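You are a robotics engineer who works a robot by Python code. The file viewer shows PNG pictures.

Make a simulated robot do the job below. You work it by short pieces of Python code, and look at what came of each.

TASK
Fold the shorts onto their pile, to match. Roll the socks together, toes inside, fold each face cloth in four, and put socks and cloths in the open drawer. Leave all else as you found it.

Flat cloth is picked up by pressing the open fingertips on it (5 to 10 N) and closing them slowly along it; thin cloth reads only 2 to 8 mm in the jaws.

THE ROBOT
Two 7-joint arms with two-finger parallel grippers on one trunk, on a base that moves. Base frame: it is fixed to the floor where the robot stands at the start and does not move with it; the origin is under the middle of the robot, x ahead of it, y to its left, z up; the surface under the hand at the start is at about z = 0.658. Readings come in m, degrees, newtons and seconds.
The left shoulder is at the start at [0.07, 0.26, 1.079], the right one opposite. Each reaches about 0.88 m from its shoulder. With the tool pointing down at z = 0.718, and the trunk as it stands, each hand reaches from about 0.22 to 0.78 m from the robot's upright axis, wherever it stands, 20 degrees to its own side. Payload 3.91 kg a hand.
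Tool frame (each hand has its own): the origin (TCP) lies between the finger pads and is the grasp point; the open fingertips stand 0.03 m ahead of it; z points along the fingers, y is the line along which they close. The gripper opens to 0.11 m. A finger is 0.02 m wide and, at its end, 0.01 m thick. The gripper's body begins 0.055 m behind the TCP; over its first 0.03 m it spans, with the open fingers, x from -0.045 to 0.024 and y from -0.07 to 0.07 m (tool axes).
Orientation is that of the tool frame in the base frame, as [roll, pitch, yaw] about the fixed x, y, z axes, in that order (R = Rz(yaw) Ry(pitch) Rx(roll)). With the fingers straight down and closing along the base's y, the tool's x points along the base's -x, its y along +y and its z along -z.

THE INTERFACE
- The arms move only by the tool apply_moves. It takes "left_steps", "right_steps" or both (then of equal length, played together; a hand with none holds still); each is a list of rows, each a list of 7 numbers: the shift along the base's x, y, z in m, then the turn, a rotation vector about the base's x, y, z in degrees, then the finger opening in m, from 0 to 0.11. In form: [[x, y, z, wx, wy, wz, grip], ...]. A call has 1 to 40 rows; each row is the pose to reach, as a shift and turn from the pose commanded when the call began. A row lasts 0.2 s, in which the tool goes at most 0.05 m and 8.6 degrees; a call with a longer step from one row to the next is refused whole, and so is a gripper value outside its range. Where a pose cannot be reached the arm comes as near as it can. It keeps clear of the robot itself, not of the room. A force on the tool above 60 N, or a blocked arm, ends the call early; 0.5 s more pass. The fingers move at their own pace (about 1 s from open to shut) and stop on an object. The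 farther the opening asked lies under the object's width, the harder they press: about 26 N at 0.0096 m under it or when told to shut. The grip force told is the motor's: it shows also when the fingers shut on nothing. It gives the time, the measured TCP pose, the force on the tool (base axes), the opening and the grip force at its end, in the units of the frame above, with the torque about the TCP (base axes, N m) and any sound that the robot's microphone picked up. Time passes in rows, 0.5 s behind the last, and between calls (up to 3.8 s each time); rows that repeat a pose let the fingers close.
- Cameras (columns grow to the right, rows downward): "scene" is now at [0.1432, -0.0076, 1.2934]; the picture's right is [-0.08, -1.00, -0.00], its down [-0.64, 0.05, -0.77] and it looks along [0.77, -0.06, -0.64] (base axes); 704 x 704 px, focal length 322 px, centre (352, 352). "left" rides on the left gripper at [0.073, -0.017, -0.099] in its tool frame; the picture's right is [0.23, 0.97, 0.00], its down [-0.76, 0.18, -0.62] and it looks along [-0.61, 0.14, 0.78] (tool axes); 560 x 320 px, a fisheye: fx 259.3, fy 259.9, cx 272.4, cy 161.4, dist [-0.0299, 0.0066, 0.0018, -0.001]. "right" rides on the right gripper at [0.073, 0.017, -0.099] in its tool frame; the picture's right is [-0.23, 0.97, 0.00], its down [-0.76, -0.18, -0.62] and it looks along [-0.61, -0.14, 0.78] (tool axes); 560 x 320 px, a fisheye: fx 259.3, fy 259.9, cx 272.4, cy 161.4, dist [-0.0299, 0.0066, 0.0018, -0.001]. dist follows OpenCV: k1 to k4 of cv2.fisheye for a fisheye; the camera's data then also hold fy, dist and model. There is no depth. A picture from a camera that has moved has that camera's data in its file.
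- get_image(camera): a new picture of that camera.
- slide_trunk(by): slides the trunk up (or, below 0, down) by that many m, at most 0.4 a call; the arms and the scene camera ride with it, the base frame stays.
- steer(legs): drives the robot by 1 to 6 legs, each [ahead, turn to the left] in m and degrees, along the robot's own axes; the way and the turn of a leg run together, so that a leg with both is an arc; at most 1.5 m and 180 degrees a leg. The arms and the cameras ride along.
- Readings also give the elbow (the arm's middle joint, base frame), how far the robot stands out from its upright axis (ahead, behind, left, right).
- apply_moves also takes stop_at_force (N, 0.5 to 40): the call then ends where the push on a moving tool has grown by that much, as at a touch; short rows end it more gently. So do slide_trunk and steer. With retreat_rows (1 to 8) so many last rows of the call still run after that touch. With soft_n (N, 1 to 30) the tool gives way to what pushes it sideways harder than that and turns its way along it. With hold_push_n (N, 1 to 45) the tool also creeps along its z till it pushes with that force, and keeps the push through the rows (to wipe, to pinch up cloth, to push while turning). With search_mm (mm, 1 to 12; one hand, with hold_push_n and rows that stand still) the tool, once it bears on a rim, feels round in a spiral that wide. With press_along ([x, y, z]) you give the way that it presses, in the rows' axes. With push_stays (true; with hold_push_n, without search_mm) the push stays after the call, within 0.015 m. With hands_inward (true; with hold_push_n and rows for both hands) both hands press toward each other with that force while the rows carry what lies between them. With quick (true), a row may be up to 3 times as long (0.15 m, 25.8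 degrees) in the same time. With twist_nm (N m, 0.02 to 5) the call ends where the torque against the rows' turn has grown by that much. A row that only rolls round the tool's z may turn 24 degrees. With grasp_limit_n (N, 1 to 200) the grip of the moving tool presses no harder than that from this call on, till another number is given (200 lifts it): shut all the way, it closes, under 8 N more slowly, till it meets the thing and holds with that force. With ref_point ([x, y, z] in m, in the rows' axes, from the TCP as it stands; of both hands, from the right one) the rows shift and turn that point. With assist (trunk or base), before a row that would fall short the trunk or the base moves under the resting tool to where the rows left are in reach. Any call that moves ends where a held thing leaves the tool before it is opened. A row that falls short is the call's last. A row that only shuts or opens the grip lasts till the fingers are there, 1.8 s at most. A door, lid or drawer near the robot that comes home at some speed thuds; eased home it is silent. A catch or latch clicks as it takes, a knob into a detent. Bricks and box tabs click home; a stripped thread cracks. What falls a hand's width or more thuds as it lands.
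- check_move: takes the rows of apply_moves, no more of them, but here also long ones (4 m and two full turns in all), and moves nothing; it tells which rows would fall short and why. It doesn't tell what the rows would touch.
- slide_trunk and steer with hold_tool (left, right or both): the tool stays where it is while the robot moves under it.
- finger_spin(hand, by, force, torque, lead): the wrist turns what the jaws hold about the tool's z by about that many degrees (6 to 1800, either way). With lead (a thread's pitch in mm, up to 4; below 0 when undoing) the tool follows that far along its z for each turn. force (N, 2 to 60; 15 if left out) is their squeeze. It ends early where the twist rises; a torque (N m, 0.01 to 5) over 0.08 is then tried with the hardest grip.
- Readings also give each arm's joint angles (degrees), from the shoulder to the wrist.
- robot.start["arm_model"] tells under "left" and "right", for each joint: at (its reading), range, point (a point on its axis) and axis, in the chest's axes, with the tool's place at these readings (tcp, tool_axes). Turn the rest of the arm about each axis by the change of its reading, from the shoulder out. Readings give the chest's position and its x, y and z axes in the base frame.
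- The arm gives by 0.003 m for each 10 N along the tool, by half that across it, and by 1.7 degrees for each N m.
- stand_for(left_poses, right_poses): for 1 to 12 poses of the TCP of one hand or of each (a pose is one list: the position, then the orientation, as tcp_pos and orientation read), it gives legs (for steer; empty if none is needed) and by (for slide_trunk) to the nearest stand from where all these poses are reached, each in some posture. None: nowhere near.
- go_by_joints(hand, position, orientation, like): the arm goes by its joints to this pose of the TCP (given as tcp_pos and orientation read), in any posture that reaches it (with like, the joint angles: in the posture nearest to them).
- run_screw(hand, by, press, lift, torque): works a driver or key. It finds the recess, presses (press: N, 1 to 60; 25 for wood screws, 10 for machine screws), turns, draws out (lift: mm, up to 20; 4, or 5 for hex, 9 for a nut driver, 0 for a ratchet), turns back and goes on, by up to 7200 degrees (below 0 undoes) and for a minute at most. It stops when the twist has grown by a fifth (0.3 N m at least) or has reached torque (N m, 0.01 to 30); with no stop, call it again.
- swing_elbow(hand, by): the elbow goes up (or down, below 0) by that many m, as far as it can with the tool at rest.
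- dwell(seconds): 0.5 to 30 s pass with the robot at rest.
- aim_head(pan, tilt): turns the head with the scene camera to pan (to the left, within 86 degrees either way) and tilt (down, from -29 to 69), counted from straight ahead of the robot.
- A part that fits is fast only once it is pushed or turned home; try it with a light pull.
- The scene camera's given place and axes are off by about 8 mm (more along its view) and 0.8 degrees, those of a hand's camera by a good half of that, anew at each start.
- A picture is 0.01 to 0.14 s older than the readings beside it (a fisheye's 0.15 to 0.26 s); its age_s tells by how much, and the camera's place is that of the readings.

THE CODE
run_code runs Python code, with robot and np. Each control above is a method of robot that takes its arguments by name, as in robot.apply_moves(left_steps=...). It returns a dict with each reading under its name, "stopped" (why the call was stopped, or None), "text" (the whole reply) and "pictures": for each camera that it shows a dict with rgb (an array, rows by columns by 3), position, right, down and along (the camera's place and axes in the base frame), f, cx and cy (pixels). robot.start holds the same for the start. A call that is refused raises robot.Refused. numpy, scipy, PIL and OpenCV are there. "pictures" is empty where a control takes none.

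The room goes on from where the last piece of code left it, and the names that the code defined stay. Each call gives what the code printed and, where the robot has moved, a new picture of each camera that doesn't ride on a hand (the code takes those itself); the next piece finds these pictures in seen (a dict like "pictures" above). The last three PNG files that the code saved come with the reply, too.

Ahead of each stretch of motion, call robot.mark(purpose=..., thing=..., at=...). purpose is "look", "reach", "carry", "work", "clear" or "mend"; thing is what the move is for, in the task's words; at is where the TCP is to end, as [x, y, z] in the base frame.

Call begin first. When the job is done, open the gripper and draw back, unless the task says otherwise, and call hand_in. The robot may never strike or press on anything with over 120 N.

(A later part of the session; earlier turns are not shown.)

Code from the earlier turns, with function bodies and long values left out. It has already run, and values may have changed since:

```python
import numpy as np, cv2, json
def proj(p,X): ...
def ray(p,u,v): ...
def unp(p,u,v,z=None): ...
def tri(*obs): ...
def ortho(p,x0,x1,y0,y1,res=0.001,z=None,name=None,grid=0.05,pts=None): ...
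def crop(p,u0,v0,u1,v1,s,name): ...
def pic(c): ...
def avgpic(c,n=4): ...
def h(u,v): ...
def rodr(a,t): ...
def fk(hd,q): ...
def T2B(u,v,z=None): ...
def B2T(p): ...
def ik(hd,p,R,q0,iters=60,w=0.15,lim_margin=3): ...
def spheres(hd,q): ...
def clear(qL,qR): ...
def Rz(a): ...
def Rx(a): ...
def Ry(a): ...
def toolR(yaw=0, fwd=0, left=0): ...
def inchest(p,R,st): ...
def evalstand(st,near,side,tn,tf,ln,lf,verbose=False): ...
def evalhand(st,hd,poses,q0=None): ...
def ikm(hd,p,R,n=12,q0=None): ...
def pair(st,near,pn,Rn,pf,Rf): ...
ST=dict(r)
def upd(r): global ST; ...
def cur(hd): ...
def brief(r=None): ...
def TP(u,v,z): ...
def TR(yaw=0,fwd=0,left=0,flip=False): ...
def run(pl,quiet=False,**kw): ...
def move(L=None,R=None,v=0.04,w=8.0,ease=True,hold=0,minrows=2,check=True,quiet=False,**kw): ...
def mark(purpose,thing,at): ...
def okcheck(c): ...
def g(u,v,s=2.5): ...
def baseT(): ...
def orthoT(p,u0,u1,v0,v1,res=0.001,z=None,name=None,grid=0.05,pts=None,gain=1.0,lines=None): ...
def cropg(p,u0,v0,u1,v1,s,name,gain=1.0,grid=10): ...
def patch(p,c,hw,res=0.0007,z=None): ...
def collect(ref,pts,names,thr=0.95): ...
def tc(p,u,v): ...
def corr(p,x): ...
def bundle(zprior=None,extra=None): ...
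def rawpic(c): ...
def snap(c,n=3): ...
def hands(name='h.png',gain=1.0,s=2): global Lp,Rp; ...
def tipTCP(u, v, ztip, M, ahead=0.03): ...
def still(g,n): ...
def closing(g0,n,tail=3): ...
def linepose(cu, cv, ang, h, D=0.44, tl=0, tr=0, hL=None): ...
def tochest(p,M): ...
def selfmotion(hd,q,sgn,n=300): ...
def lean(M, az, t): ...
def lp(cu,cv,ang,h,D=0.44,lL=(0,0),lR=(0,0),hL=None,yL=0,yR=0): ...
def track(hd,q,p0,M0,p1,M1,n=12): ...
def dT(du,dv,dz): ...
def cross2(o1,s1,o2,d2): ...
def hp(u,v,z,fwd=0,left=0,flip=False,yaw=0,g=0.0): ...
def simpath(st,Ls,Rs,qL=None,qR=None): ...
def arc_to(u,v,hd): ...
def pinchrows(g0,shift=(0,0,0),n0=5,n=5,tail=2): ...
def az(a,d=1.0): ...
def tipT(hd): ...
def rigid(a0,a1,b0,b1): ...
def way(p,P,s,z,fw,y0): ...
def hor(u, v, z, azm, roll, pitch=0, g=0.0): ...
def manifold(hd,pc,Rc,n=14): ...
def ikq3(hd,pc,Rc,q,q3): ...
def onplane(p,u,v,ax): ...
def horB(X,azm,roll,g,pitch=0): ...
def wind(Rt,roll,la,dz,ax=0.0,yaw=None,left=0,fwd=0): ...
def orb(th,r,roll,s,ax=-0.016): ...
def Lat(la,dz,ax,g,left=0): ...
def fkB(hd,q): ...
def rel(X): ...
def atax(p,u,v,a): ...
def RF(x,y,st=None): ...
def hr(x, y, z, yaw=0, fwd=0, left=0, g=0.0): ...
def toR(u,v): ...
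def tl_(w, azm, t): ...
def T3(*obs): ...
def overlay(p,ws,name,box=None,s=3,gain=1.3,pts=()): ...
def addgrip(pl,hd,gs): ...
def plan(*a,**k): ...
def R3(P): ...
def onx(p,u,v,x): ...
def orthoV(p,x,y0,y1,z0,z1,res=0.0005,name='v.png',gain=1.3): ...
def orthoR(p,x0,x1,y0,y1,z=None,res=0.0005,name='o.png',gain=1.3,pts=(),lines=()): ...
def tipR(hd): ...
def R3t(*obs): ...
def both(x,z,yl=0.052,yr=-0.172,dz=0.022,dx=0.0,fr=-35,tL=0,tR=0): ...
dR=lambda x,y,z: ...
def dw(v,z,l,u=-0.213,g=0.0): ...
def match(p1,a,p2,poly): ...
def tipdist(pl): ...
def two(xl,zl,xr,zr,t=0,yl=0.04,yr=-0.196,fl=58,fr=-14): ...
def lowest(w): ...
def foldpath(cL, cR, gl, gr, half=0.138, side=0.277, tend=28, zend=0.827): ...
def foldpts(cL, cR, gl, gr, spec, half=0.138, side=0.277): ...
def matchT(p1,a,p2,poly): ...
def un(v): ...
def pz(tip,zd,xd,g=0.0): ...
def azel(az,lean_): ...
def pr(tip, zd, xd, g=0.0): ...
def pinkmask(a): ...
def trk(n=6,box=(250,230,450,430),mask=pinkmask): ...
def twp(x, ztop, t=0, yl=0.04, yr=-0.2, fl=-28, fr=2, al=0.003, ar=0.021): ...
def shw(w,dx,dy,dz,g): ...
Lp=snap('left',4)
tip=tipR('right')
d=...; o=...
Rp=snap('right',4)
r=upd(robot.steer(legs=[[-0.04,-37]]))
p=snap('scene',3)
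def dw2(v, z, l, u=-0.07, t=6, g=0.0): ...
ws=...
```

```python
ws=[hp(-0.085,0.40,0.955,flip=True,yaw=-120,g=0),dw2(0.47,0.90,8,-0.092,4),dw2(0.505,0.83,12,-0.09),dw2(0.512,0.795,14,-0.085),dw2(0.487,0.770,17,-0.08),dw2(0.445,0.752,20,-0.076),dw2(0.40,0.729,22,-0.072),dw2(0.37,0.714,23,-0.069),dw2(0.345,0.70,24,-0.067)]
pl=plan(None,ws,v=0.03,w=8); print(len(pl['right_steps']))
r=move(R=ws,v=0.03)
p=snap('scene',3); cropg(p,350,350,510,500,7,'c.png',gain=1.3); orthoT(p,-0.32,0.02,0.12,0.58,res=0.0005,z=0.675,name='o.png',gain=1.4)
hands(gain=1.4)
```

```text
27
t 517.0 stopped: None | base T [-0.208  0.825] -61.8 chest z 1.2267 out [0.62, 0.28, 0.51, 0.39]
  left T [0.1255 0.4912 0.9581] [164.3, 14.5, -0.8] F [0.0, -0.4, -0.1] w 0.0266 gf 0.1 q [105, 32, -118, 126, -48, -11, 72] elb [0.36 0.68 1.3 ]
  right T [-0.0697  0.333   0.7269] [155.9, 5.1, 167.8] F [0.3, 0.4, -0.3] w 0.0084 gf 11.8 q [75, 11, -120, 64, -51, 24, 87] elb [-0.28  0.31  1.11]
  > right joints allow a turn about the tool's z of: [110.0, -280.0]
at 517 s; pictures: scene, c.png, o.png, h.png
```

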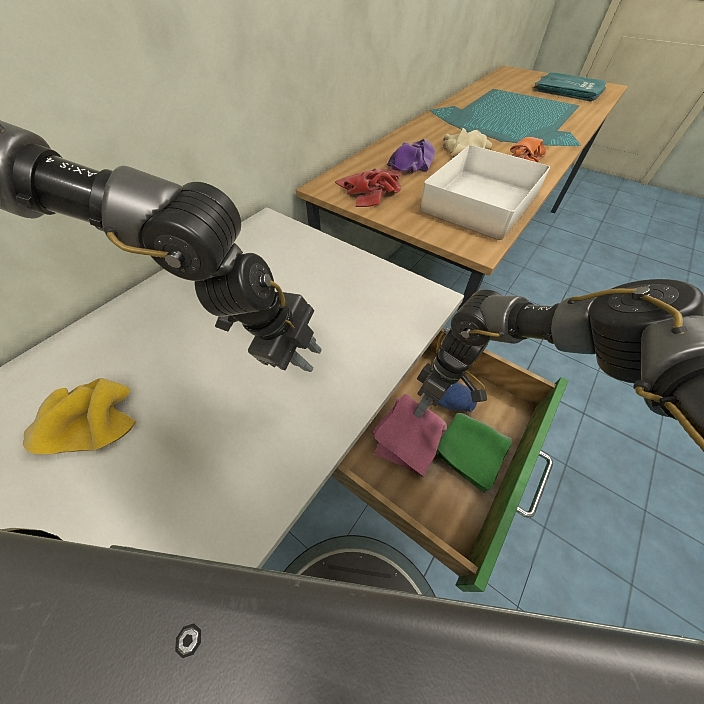

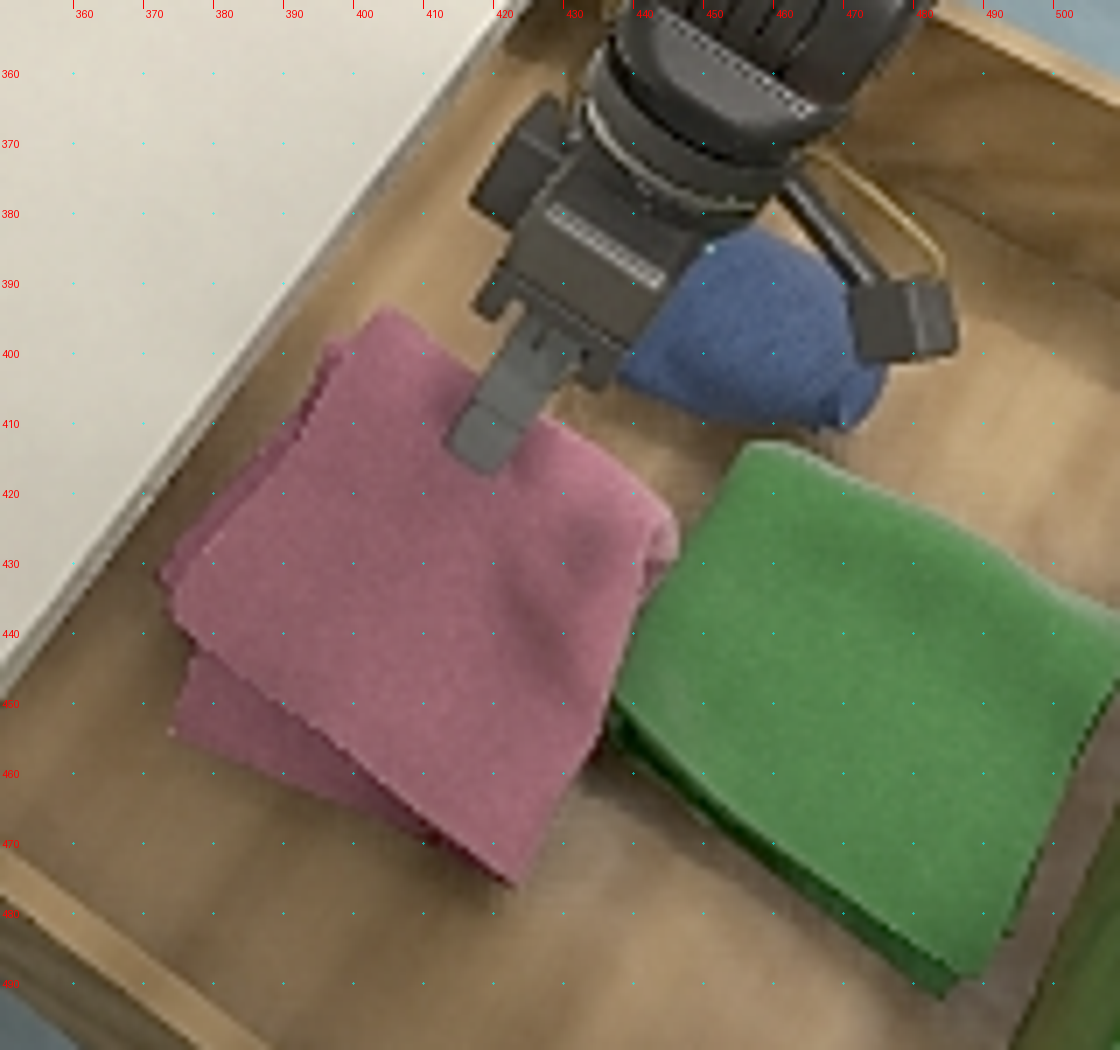

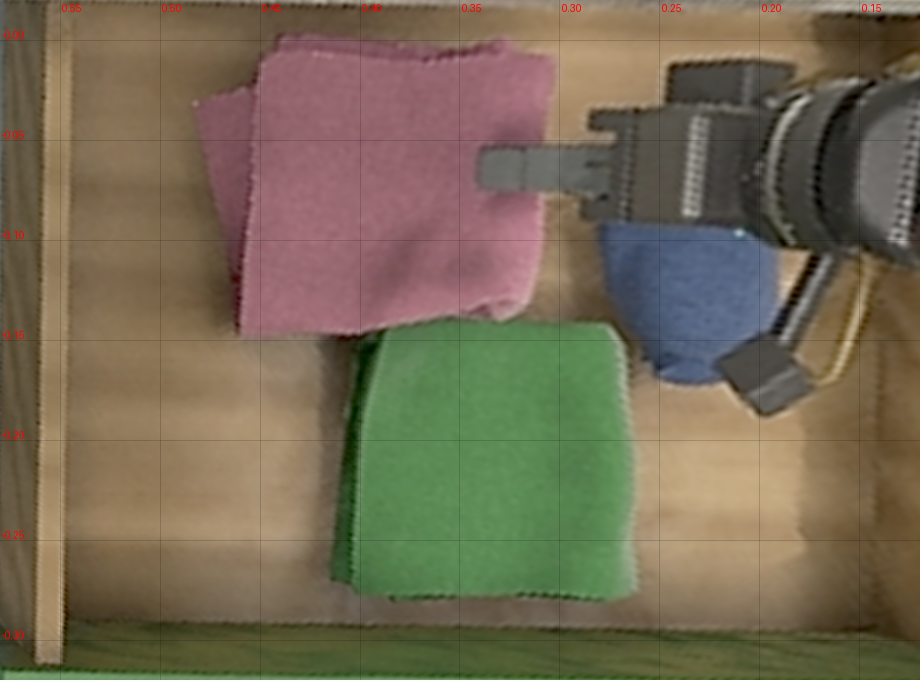

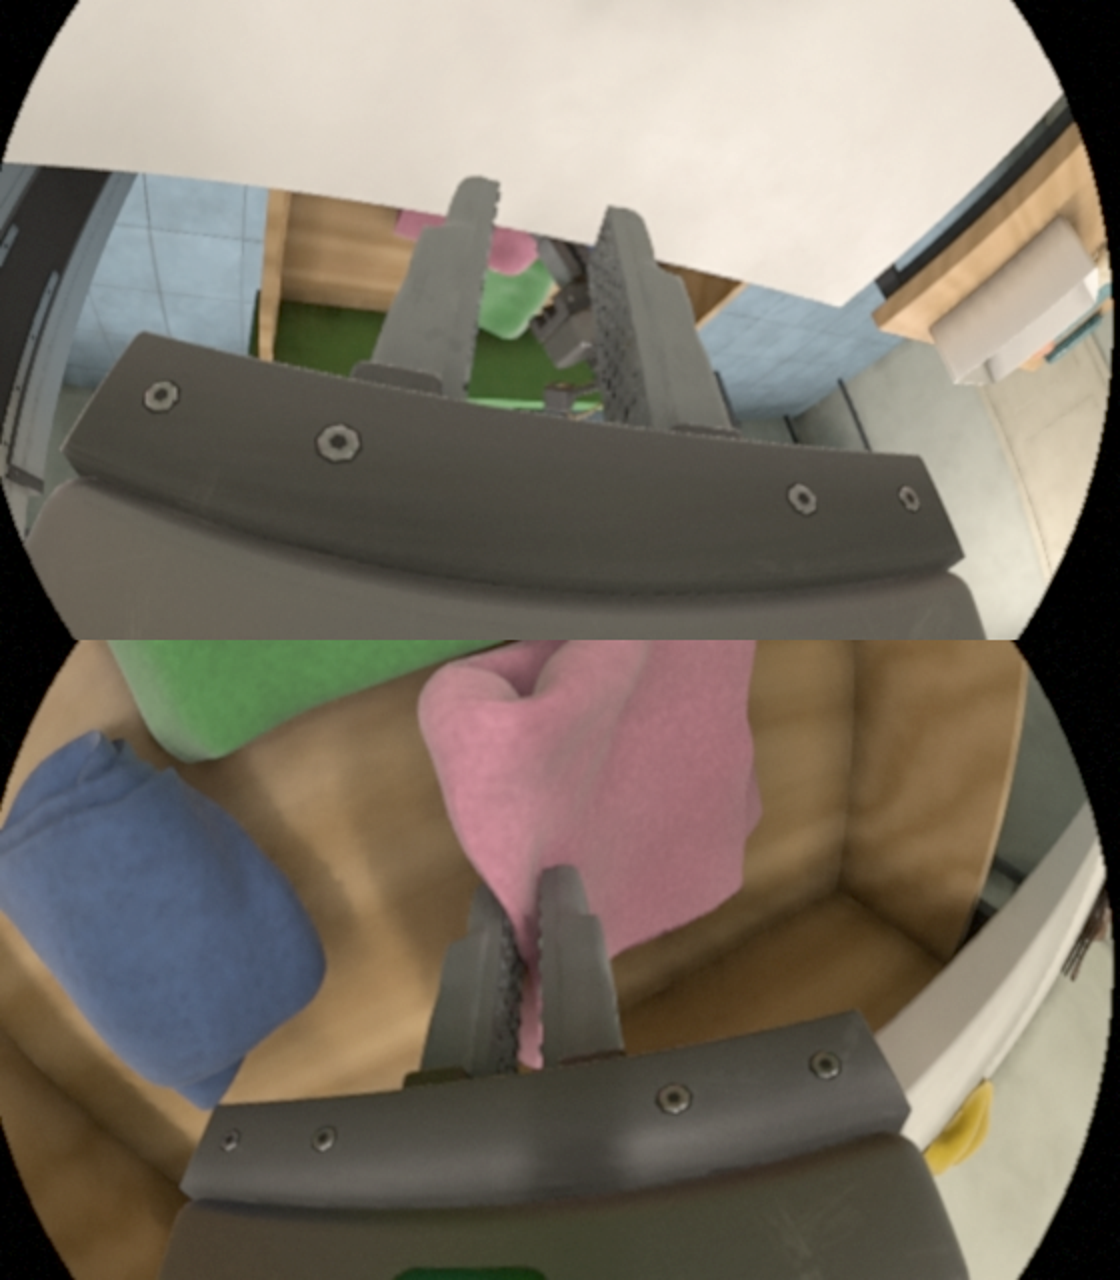

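```python
Rs=[dw2(0.385,0.738,22,-0.068),dw2(0.43,0.795,16,-0.072),dw2(0.445,0.88,9,-0.08,4),hr(0.46,-0.08,1.0,yaw=-103),hr(0.47,-0.07,1.11,yaw=-90)]
l0=(*cur('left'),0.027)
Ls=[l0,l0,hr(0.46,0.145,0.94,yaw=80,fwd=-28,left=-10,g=0.027),hr(0.465,0.155,0.965,yaw=86,fwd=-45,left=-4,g=0.027),hr(0.47,0.15,0.985,yaw=90,fwd=-62,g=0.027)]
mark('mend','pink face cloth',Rs[-1][0])
r=move(L=Ls,R=Rs,v=0.032,quiet=True); print(r['right_grip_width'])
p=snap('scene',3); cropg(p,350,350,530,520,6,'c.png',gain=1.3)
r=upd(robot.steer(legs=[[0.04,37]])); brief(r)
```

```text
0.008
t 525.0 stopped: None | base T [-0.187  0.797] -24.9 chest z 1.2265 out [0.53, 0.28, 0.64, 0.36]
  left T [0.3213 0.7643 0.9987] [179.5, 62.1, 54.8] F [0.5, 0.6, -0.1] w 0.0266 gf 0.1 q [89, 58, -109, 113, -19, 26, 63] elb [0.32 1.19 1.21]
  right T [0.2191 0.5415 1.1403] [179.9, -0.2, -124.3] F [0.0, 0.3, -0.4] w 0.008 gf 11.9 q [128, 9, -110, 104, -68, 33, 94] elb [0.04 0.38 1.45]
at 525 s; pictures: scene, c.png
```

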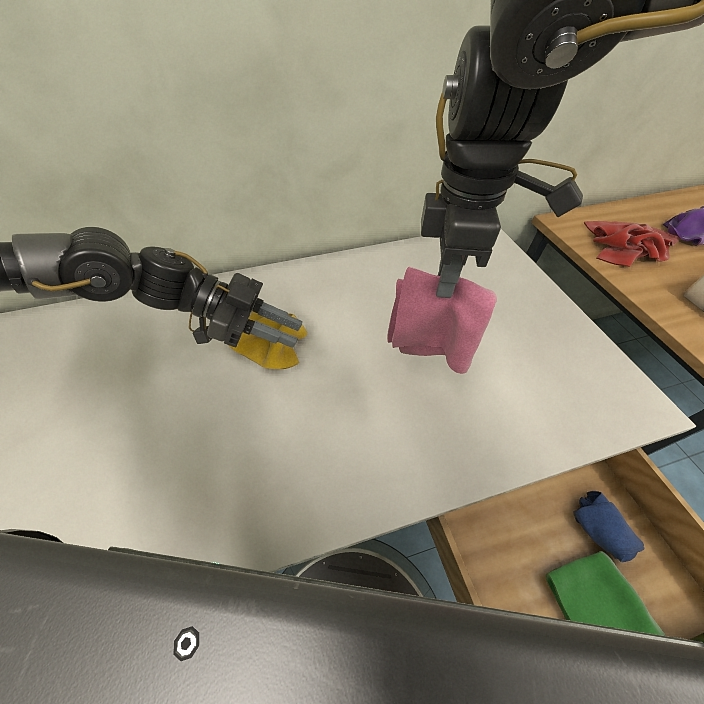

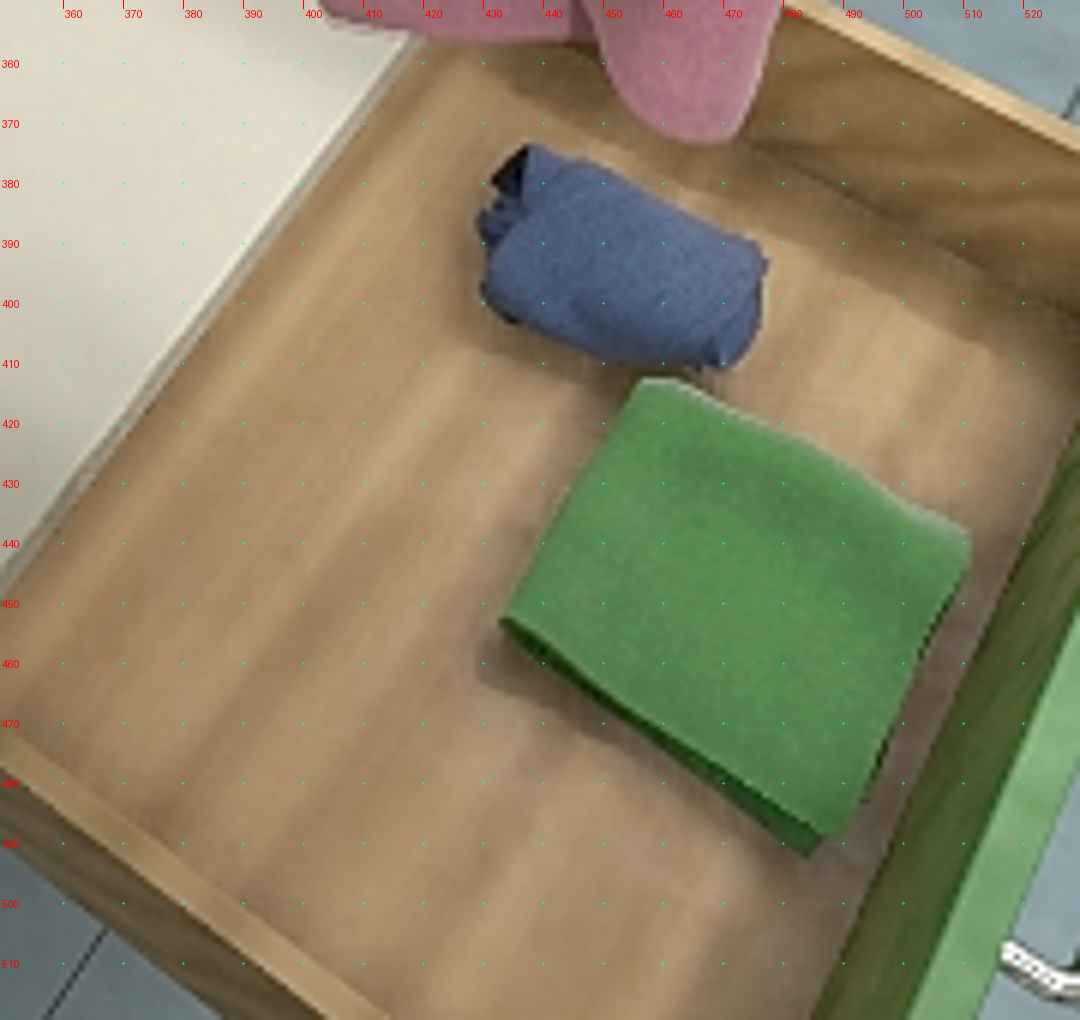

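```python
p=snap('scene',2); hands(gain=1.2); cropg(p,350,240,500,400,7,'c.png',gain=1.3); cropg(Lp,200,40,350,220,6,'c2.png',gain=1.2)
```

```text
at 526 s; pictures: h.png, c.png, c2.png
```

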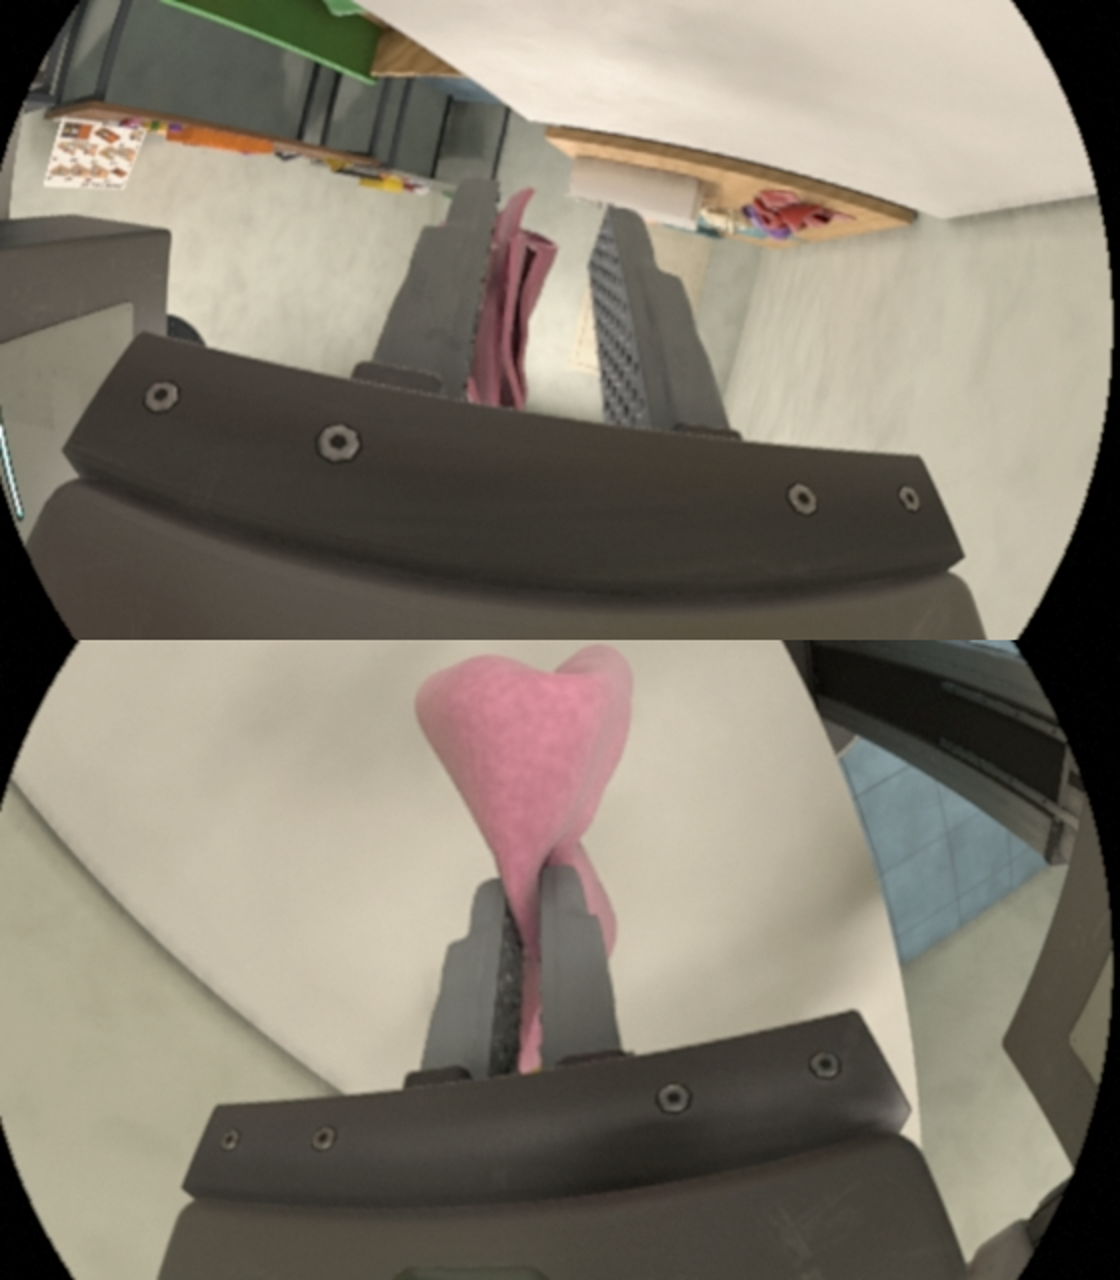

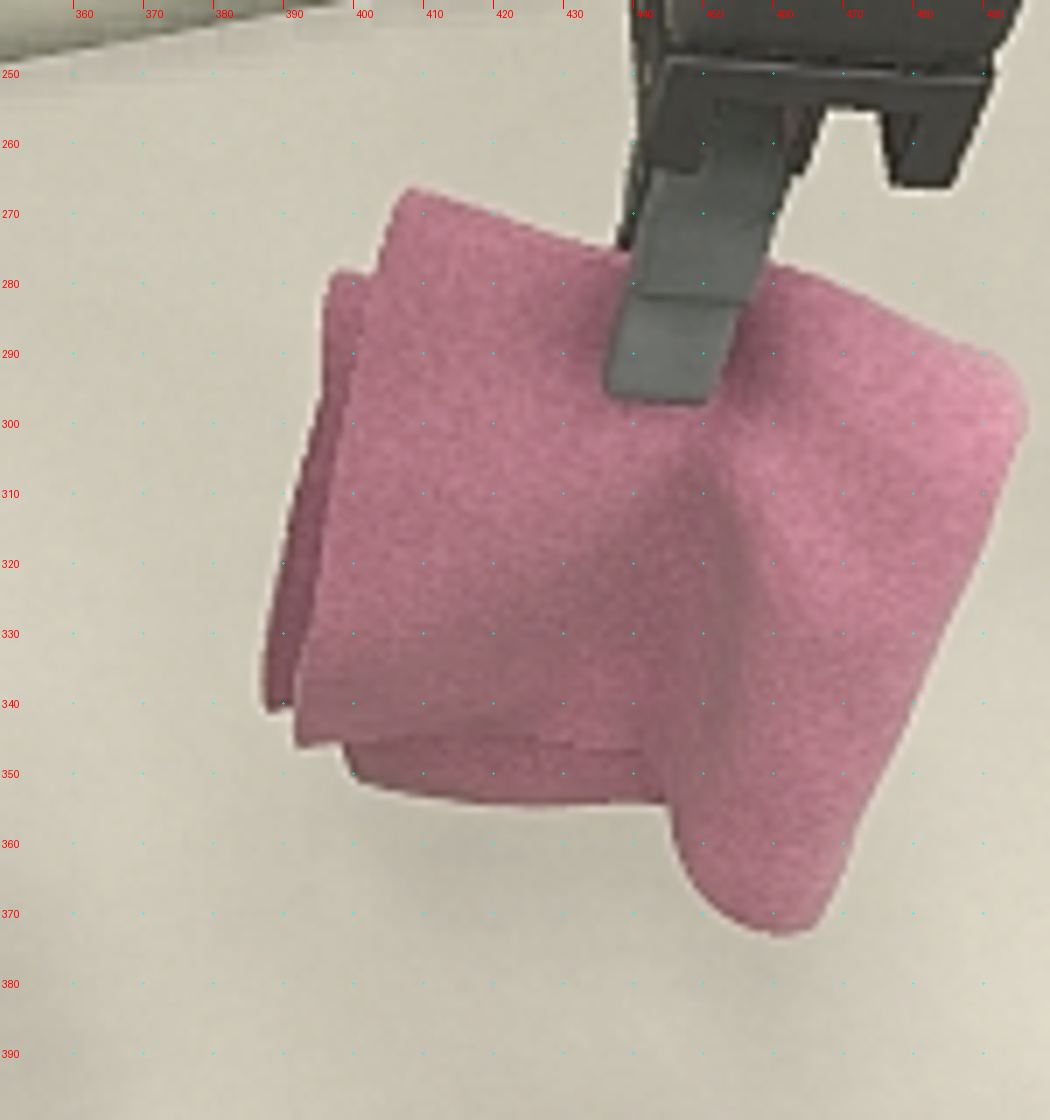

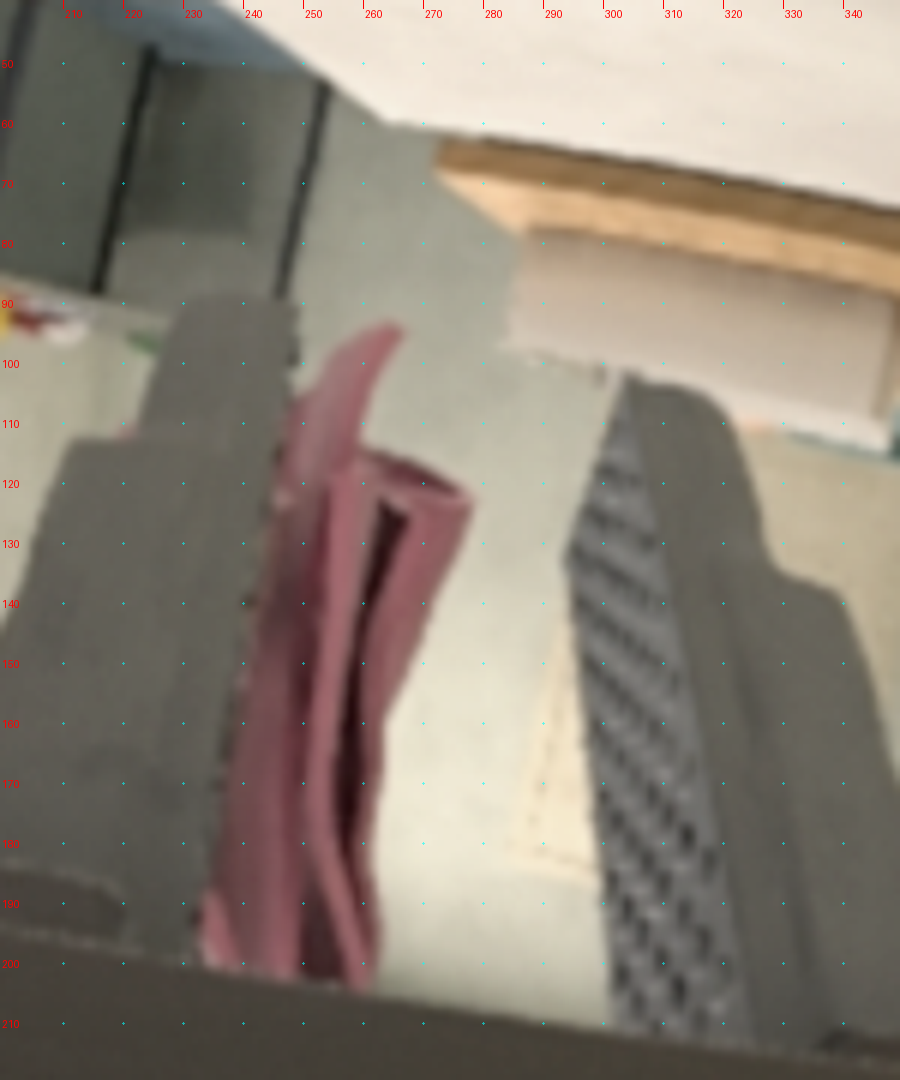

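```python
p=snap('scene',3); Lp=snap('left',3); cropg(p,375,320,455,365,14,'c.png',gain=1.4); cropg(Lp,225,80,295,150,13,'c2.png',gain=1.3)
print(tipR('right'),tipR('left'))
for a in [(392,346),(400,351),(388,341),(410,353.5),(425,354.5)]:
    d=ray(p,*a); o=np.array(p['position']); print(a,[(R3(o+d*t).round(3).tolist(),proj(Lp,(o+d*t)[None])[0].round(0).tolist()) for t in np.arange(0.50,0.60,0.02)])
```

```text
[ 0.476  -0.0607  1.1103] [0.475  0.158  0.9847]
(392, 346) [([0.442, -0.004, 1.02], [225.0, 135.0]), ([0.454, -0.005, 1.004], [238.0, 124.0]), ([0.466, -0.005, 0.988], [250.0, 113.0]), ([0.479, -0.006, 0.973], [263.0, 101.0]), ([0.491, -0.007, 0.957], [276.0, 91.0])]
(400, 351) [([0.436, -0.017, 1.016], [222.0, 131.0]), ([0.449, -0.018, 1.001], [234.0, 120.0]), ([0.461, -0.019, 0.985], [246.0, 109.0]), ([0.473, -0.021, 0.969], [258.0, 98.0]), ([0.485, -0.022, 0.953], [270.0, 88.0])]
(388, 341) [([0.448, 0.003, 1.024], [229.0, 140.0]), ([0.46, 0.003, 1.008], [242.0, 129.0]), ([0.473, 0.002, 0.993], [255.0, 117.0]), ([0.485, 0.002, 0.977], [268.0, 106.0]), ([0.498, 0.001, 0.962], [282.0, 95.0])]
(410, 353.5) [([0.434, -0.032, 1.016], [221.0, 129.0]), ([0.446, -0.034, 1.0], [232.0, 118.0]), ([0.458, -0.036, 0.984], [244.0, 108.0]), ([0.47, -0.038, 0.968], [255.0, 98.0]), ([0.482, -0.04, 0.952], [267.0, 88.0])]
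(425, 354.5) [([0.433, -0.054, 1.019], [221.0, 130.0]), ([0.445, -0.057, 1.003], [232.0, 120.0]), ([0.457, -0.06, 0.987], [243.0, 110.0]), ([0.469, -0.063, 0.971], [254.0, 101.0]), ([0.481, -0.065, 0.955], [264.0, 91.0])]
at 526 s; pictures: c.png, c2.png
```

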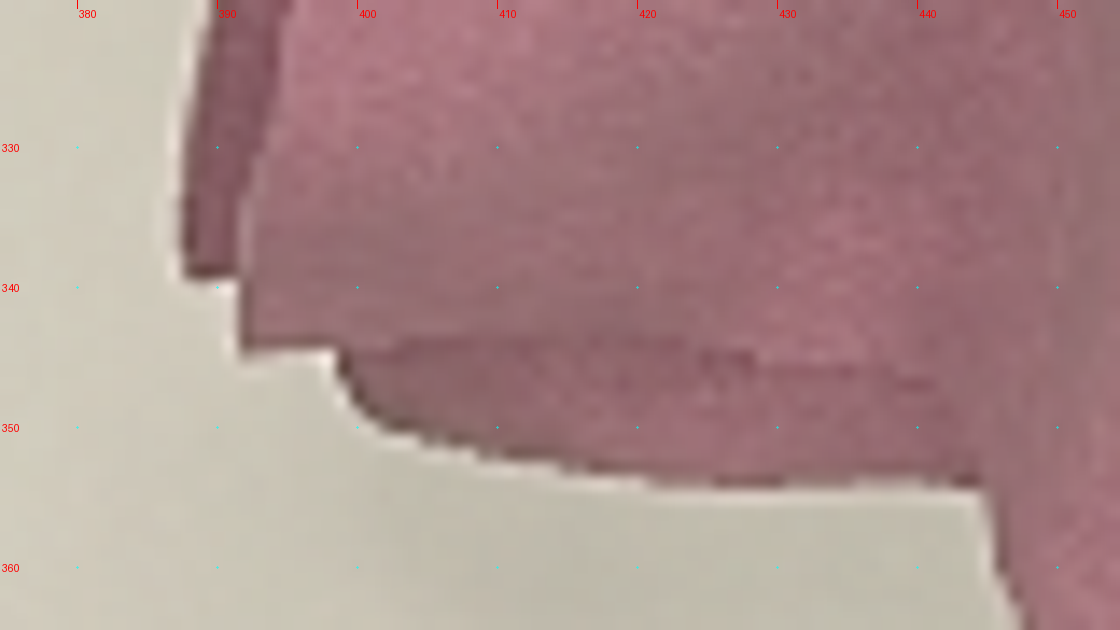

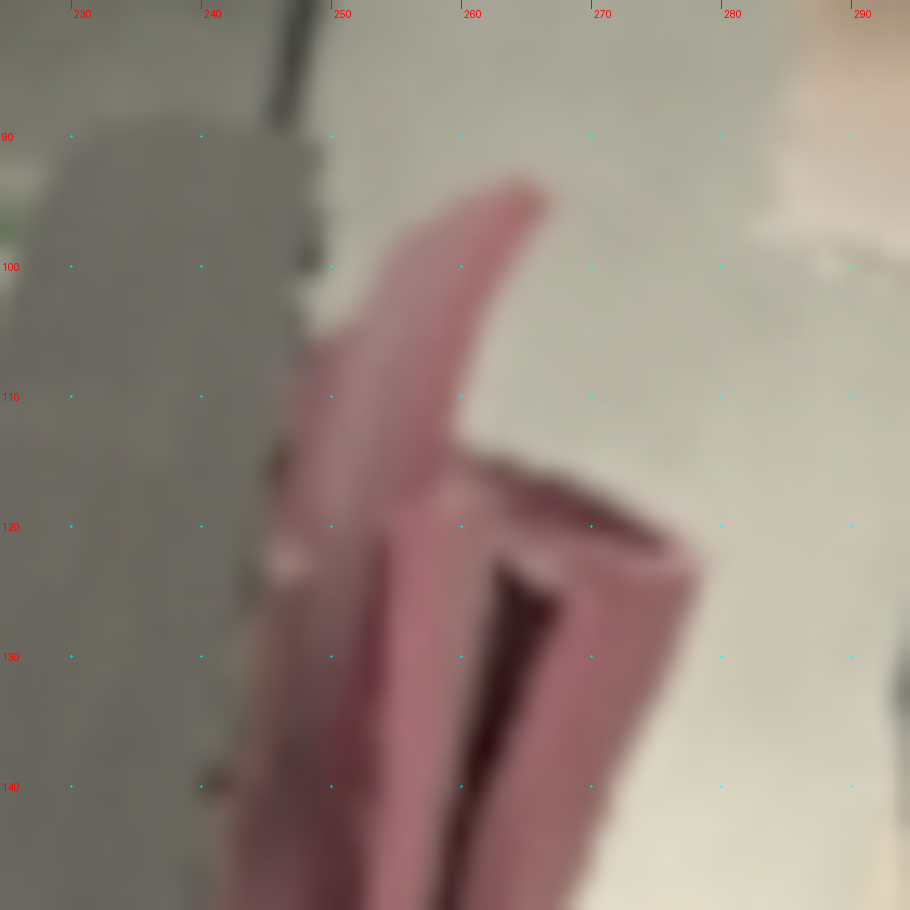

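```python
Cn=np.array([0.480,-0.022,0.962])
zd=un([-0.12,-1,0.0]); G=np.array([0.471,-0.046,0.9765])
pre=pr(G-zd*0.068,zd,(0,0,-1),0.028); grip=pr(G,zd,(0,0,-1),0.028)
simpath((*baseT(),ST['chest position'][2]),[pre,grip],[cur('right')]*2,np.array(ST['left_joint angles']),np.array(ST['right_joint angles']))
mark('mend','pink face cloth',grip[0])
r=move(L=[pre],v=0.03,w=7)
p=snap('scene',2); Lp=snap('left',2)
overlay(p,[grip],'c.png',box=(340,290,470,390),s=8); overlay(Lp,[grip],'c2.png',box=(200,20,340,200),s=7)
```

```text
l [67, 40, -102, 98, 8, 39, 63] e0.000/0 d0.502 elb[0.33 1.08 1.1 ] r [128, 8, -110, 102, -68, 34, 94] e0.000/0 d0.465 elb[0.03 0.38 1.45] [0.152 0.145]
 l [67, 32, -102, 97, 8, 31, 63] e0.000/0 d0.503 elb[0.34 1.03 1.09] r [128, 8, -110, 102, -68, 34, 94] e0.000/0 d0.465 elb[0.03 0.38 1.45] [0.122 0.145]
t 528.9 stopped: None | base T [-0.187  0.797] -24.9 chest z 1.2262 out [0.56, 0.28, 0.55, 0.36]
  left T [0.2723 0.6405 0.9762] [-169.3, 89.7, 59.3] F [0.4, 1.0, 0.0] w 0.0266 gf 0.0 q [67, 40, -101, 98, 6, 38, 63] elb [0.34 1.09 1.1 ]
  right T [0.2189 0.5409 1.1403] [179.9, -0.1, -124.3] F [-0.1, 0.1, -0.4] w 0.008 gf 12.1 q [128, 9, -110, 104, -68, 33, 94] elb [0.04 0.38 1.45]
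  > left joints allow a turn about the tool's z of: [250.0, -120.0]
at 529 s; pictures: scene, c.png, c2.png
```

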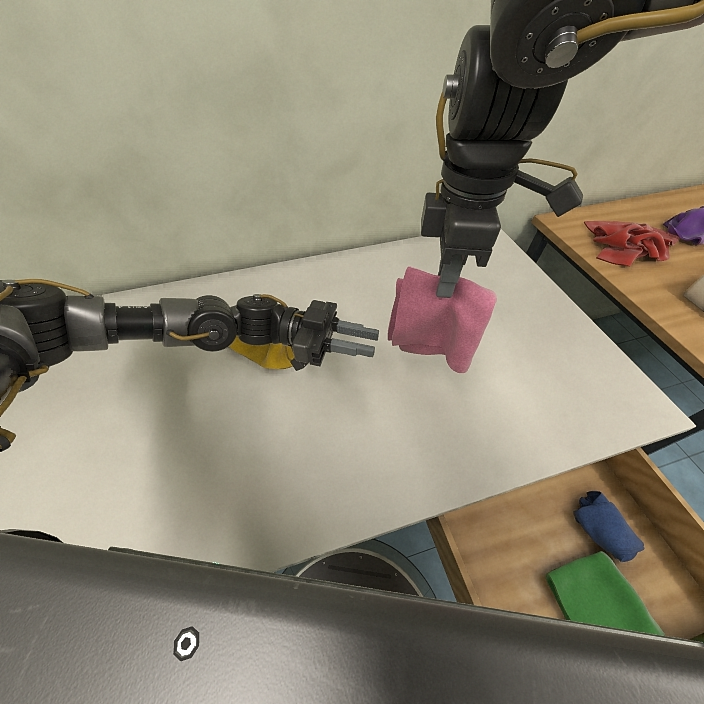

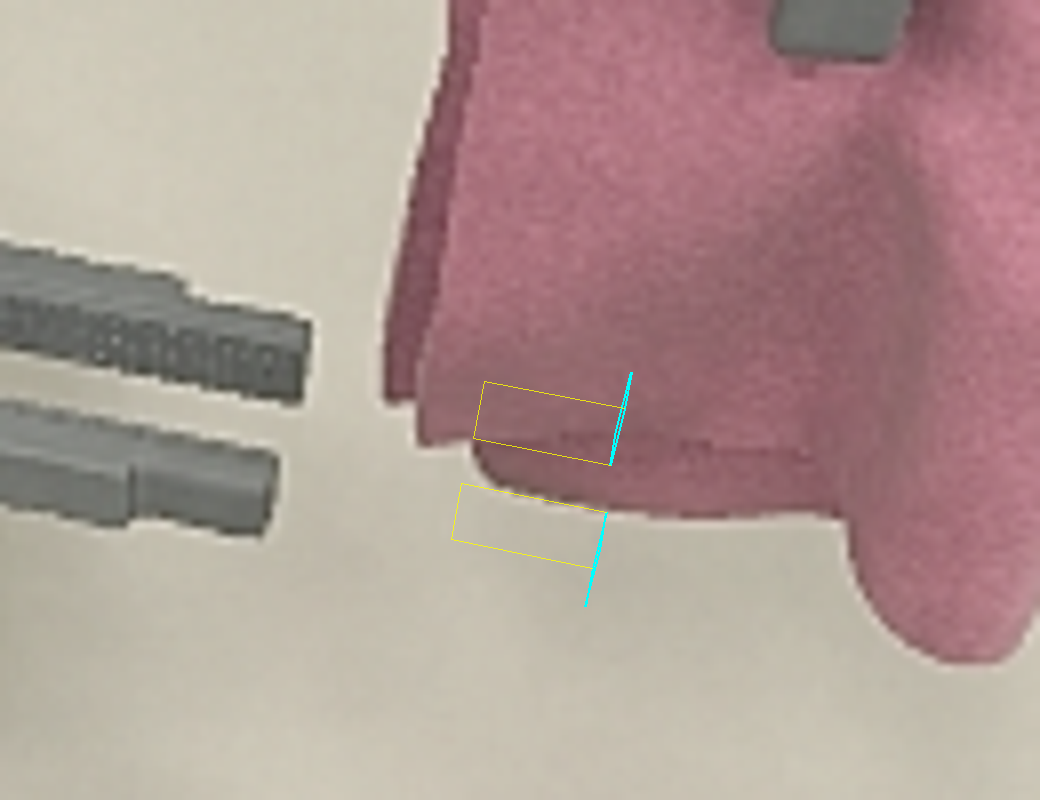

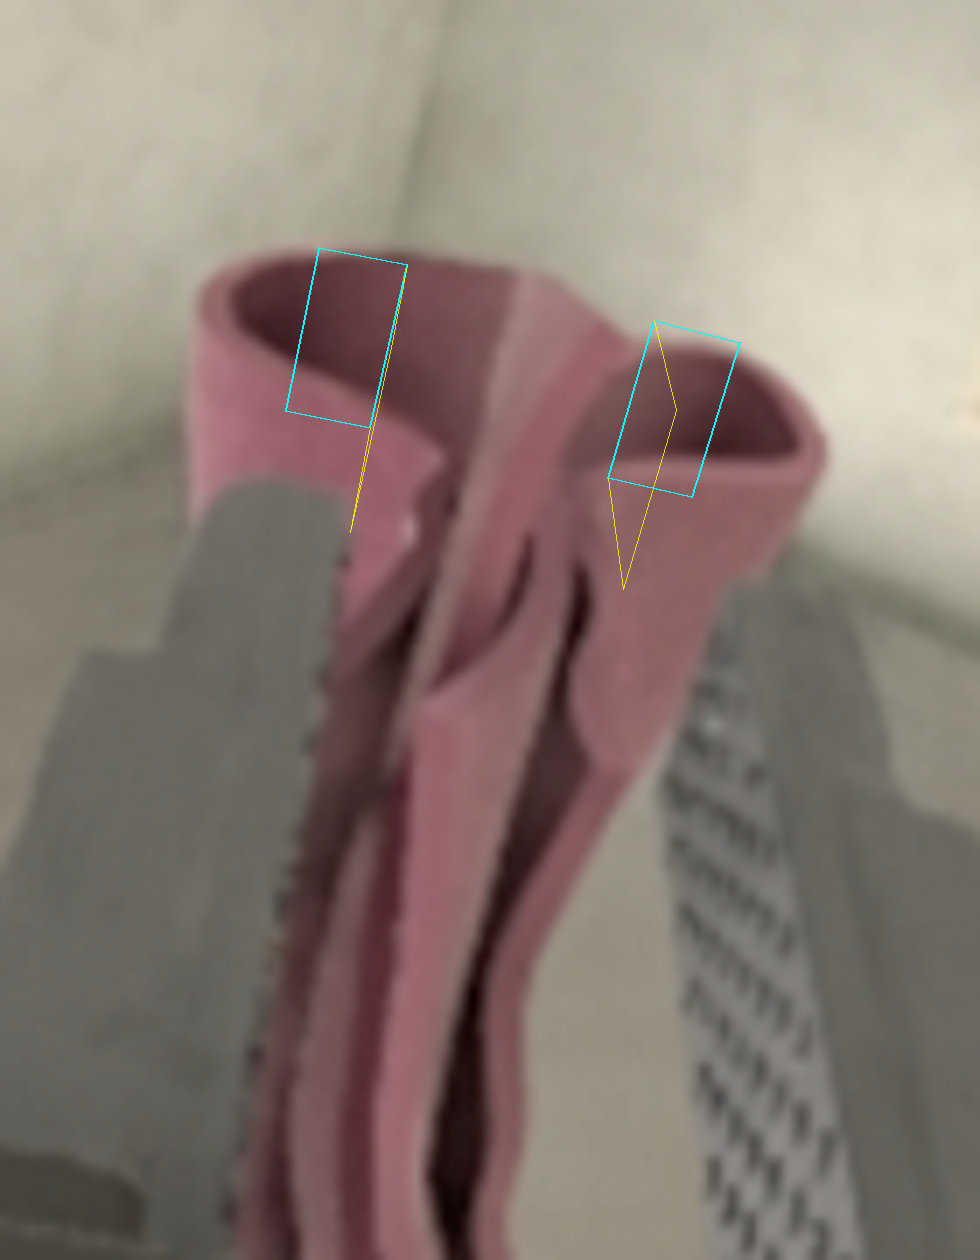

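```python
Cn=R3t((p,399.5,348),(Lp,288,70))
for a in [(263,121),(289,129)]: print(match(Lp,a,p,[(388,335),(388,340),(392,345),(400,344)]))
G=np.array([0.473,Cn[1]-0.026,0.978]); grip=pr(G,zd,(0,0,-1),0.028)
pl=plan([grip],None,v=0.016); pl=addgrip(pl,'left',[0.0])
r=run(pl)
p=snap('scene',2); hands(gain=1.2); cropg(p,340,290,470,390,8,'c.png',gain=1.2)
```

```text
[ 0.4822 -0.02    0.9634] [0.0006 0.0006]
(array([0.4746, 0.0023, 0.9942]), 0.0, array([388. , 339.5]))
(array([0.49  , 0.004 , 0.9916]), 0.003, array([388., 335.]))
t 532.7 stopped: None | base T [-0.187  0.797] -24.9 chest z 1.2263 out [0.56, 0.28, 0.5, 0.36]
  left T [0.239  0.5807 0.9784] [-0.7, 89.7, -132.8] F [0.4, 1.0, 0.0] w 0.0035 gf 13.8 q [65, 32, -99, 97, 5, 31, 63] elb [0.34 1.03 1.08]
  right T [0.2189 0.5409 1.1403] [179.9, -0.1, -124.3] F [-0.2, 0.1, -0.5] w 0.008 gf 12.0 q [128, 9, -110, 104, -68, 33, 94] elb [0.04 0.38 1.45]
  > left joints allow a turn about the tool's z of: [250.0, -120.0]
at 533 s; pictures: scene, h.png, c.png
```

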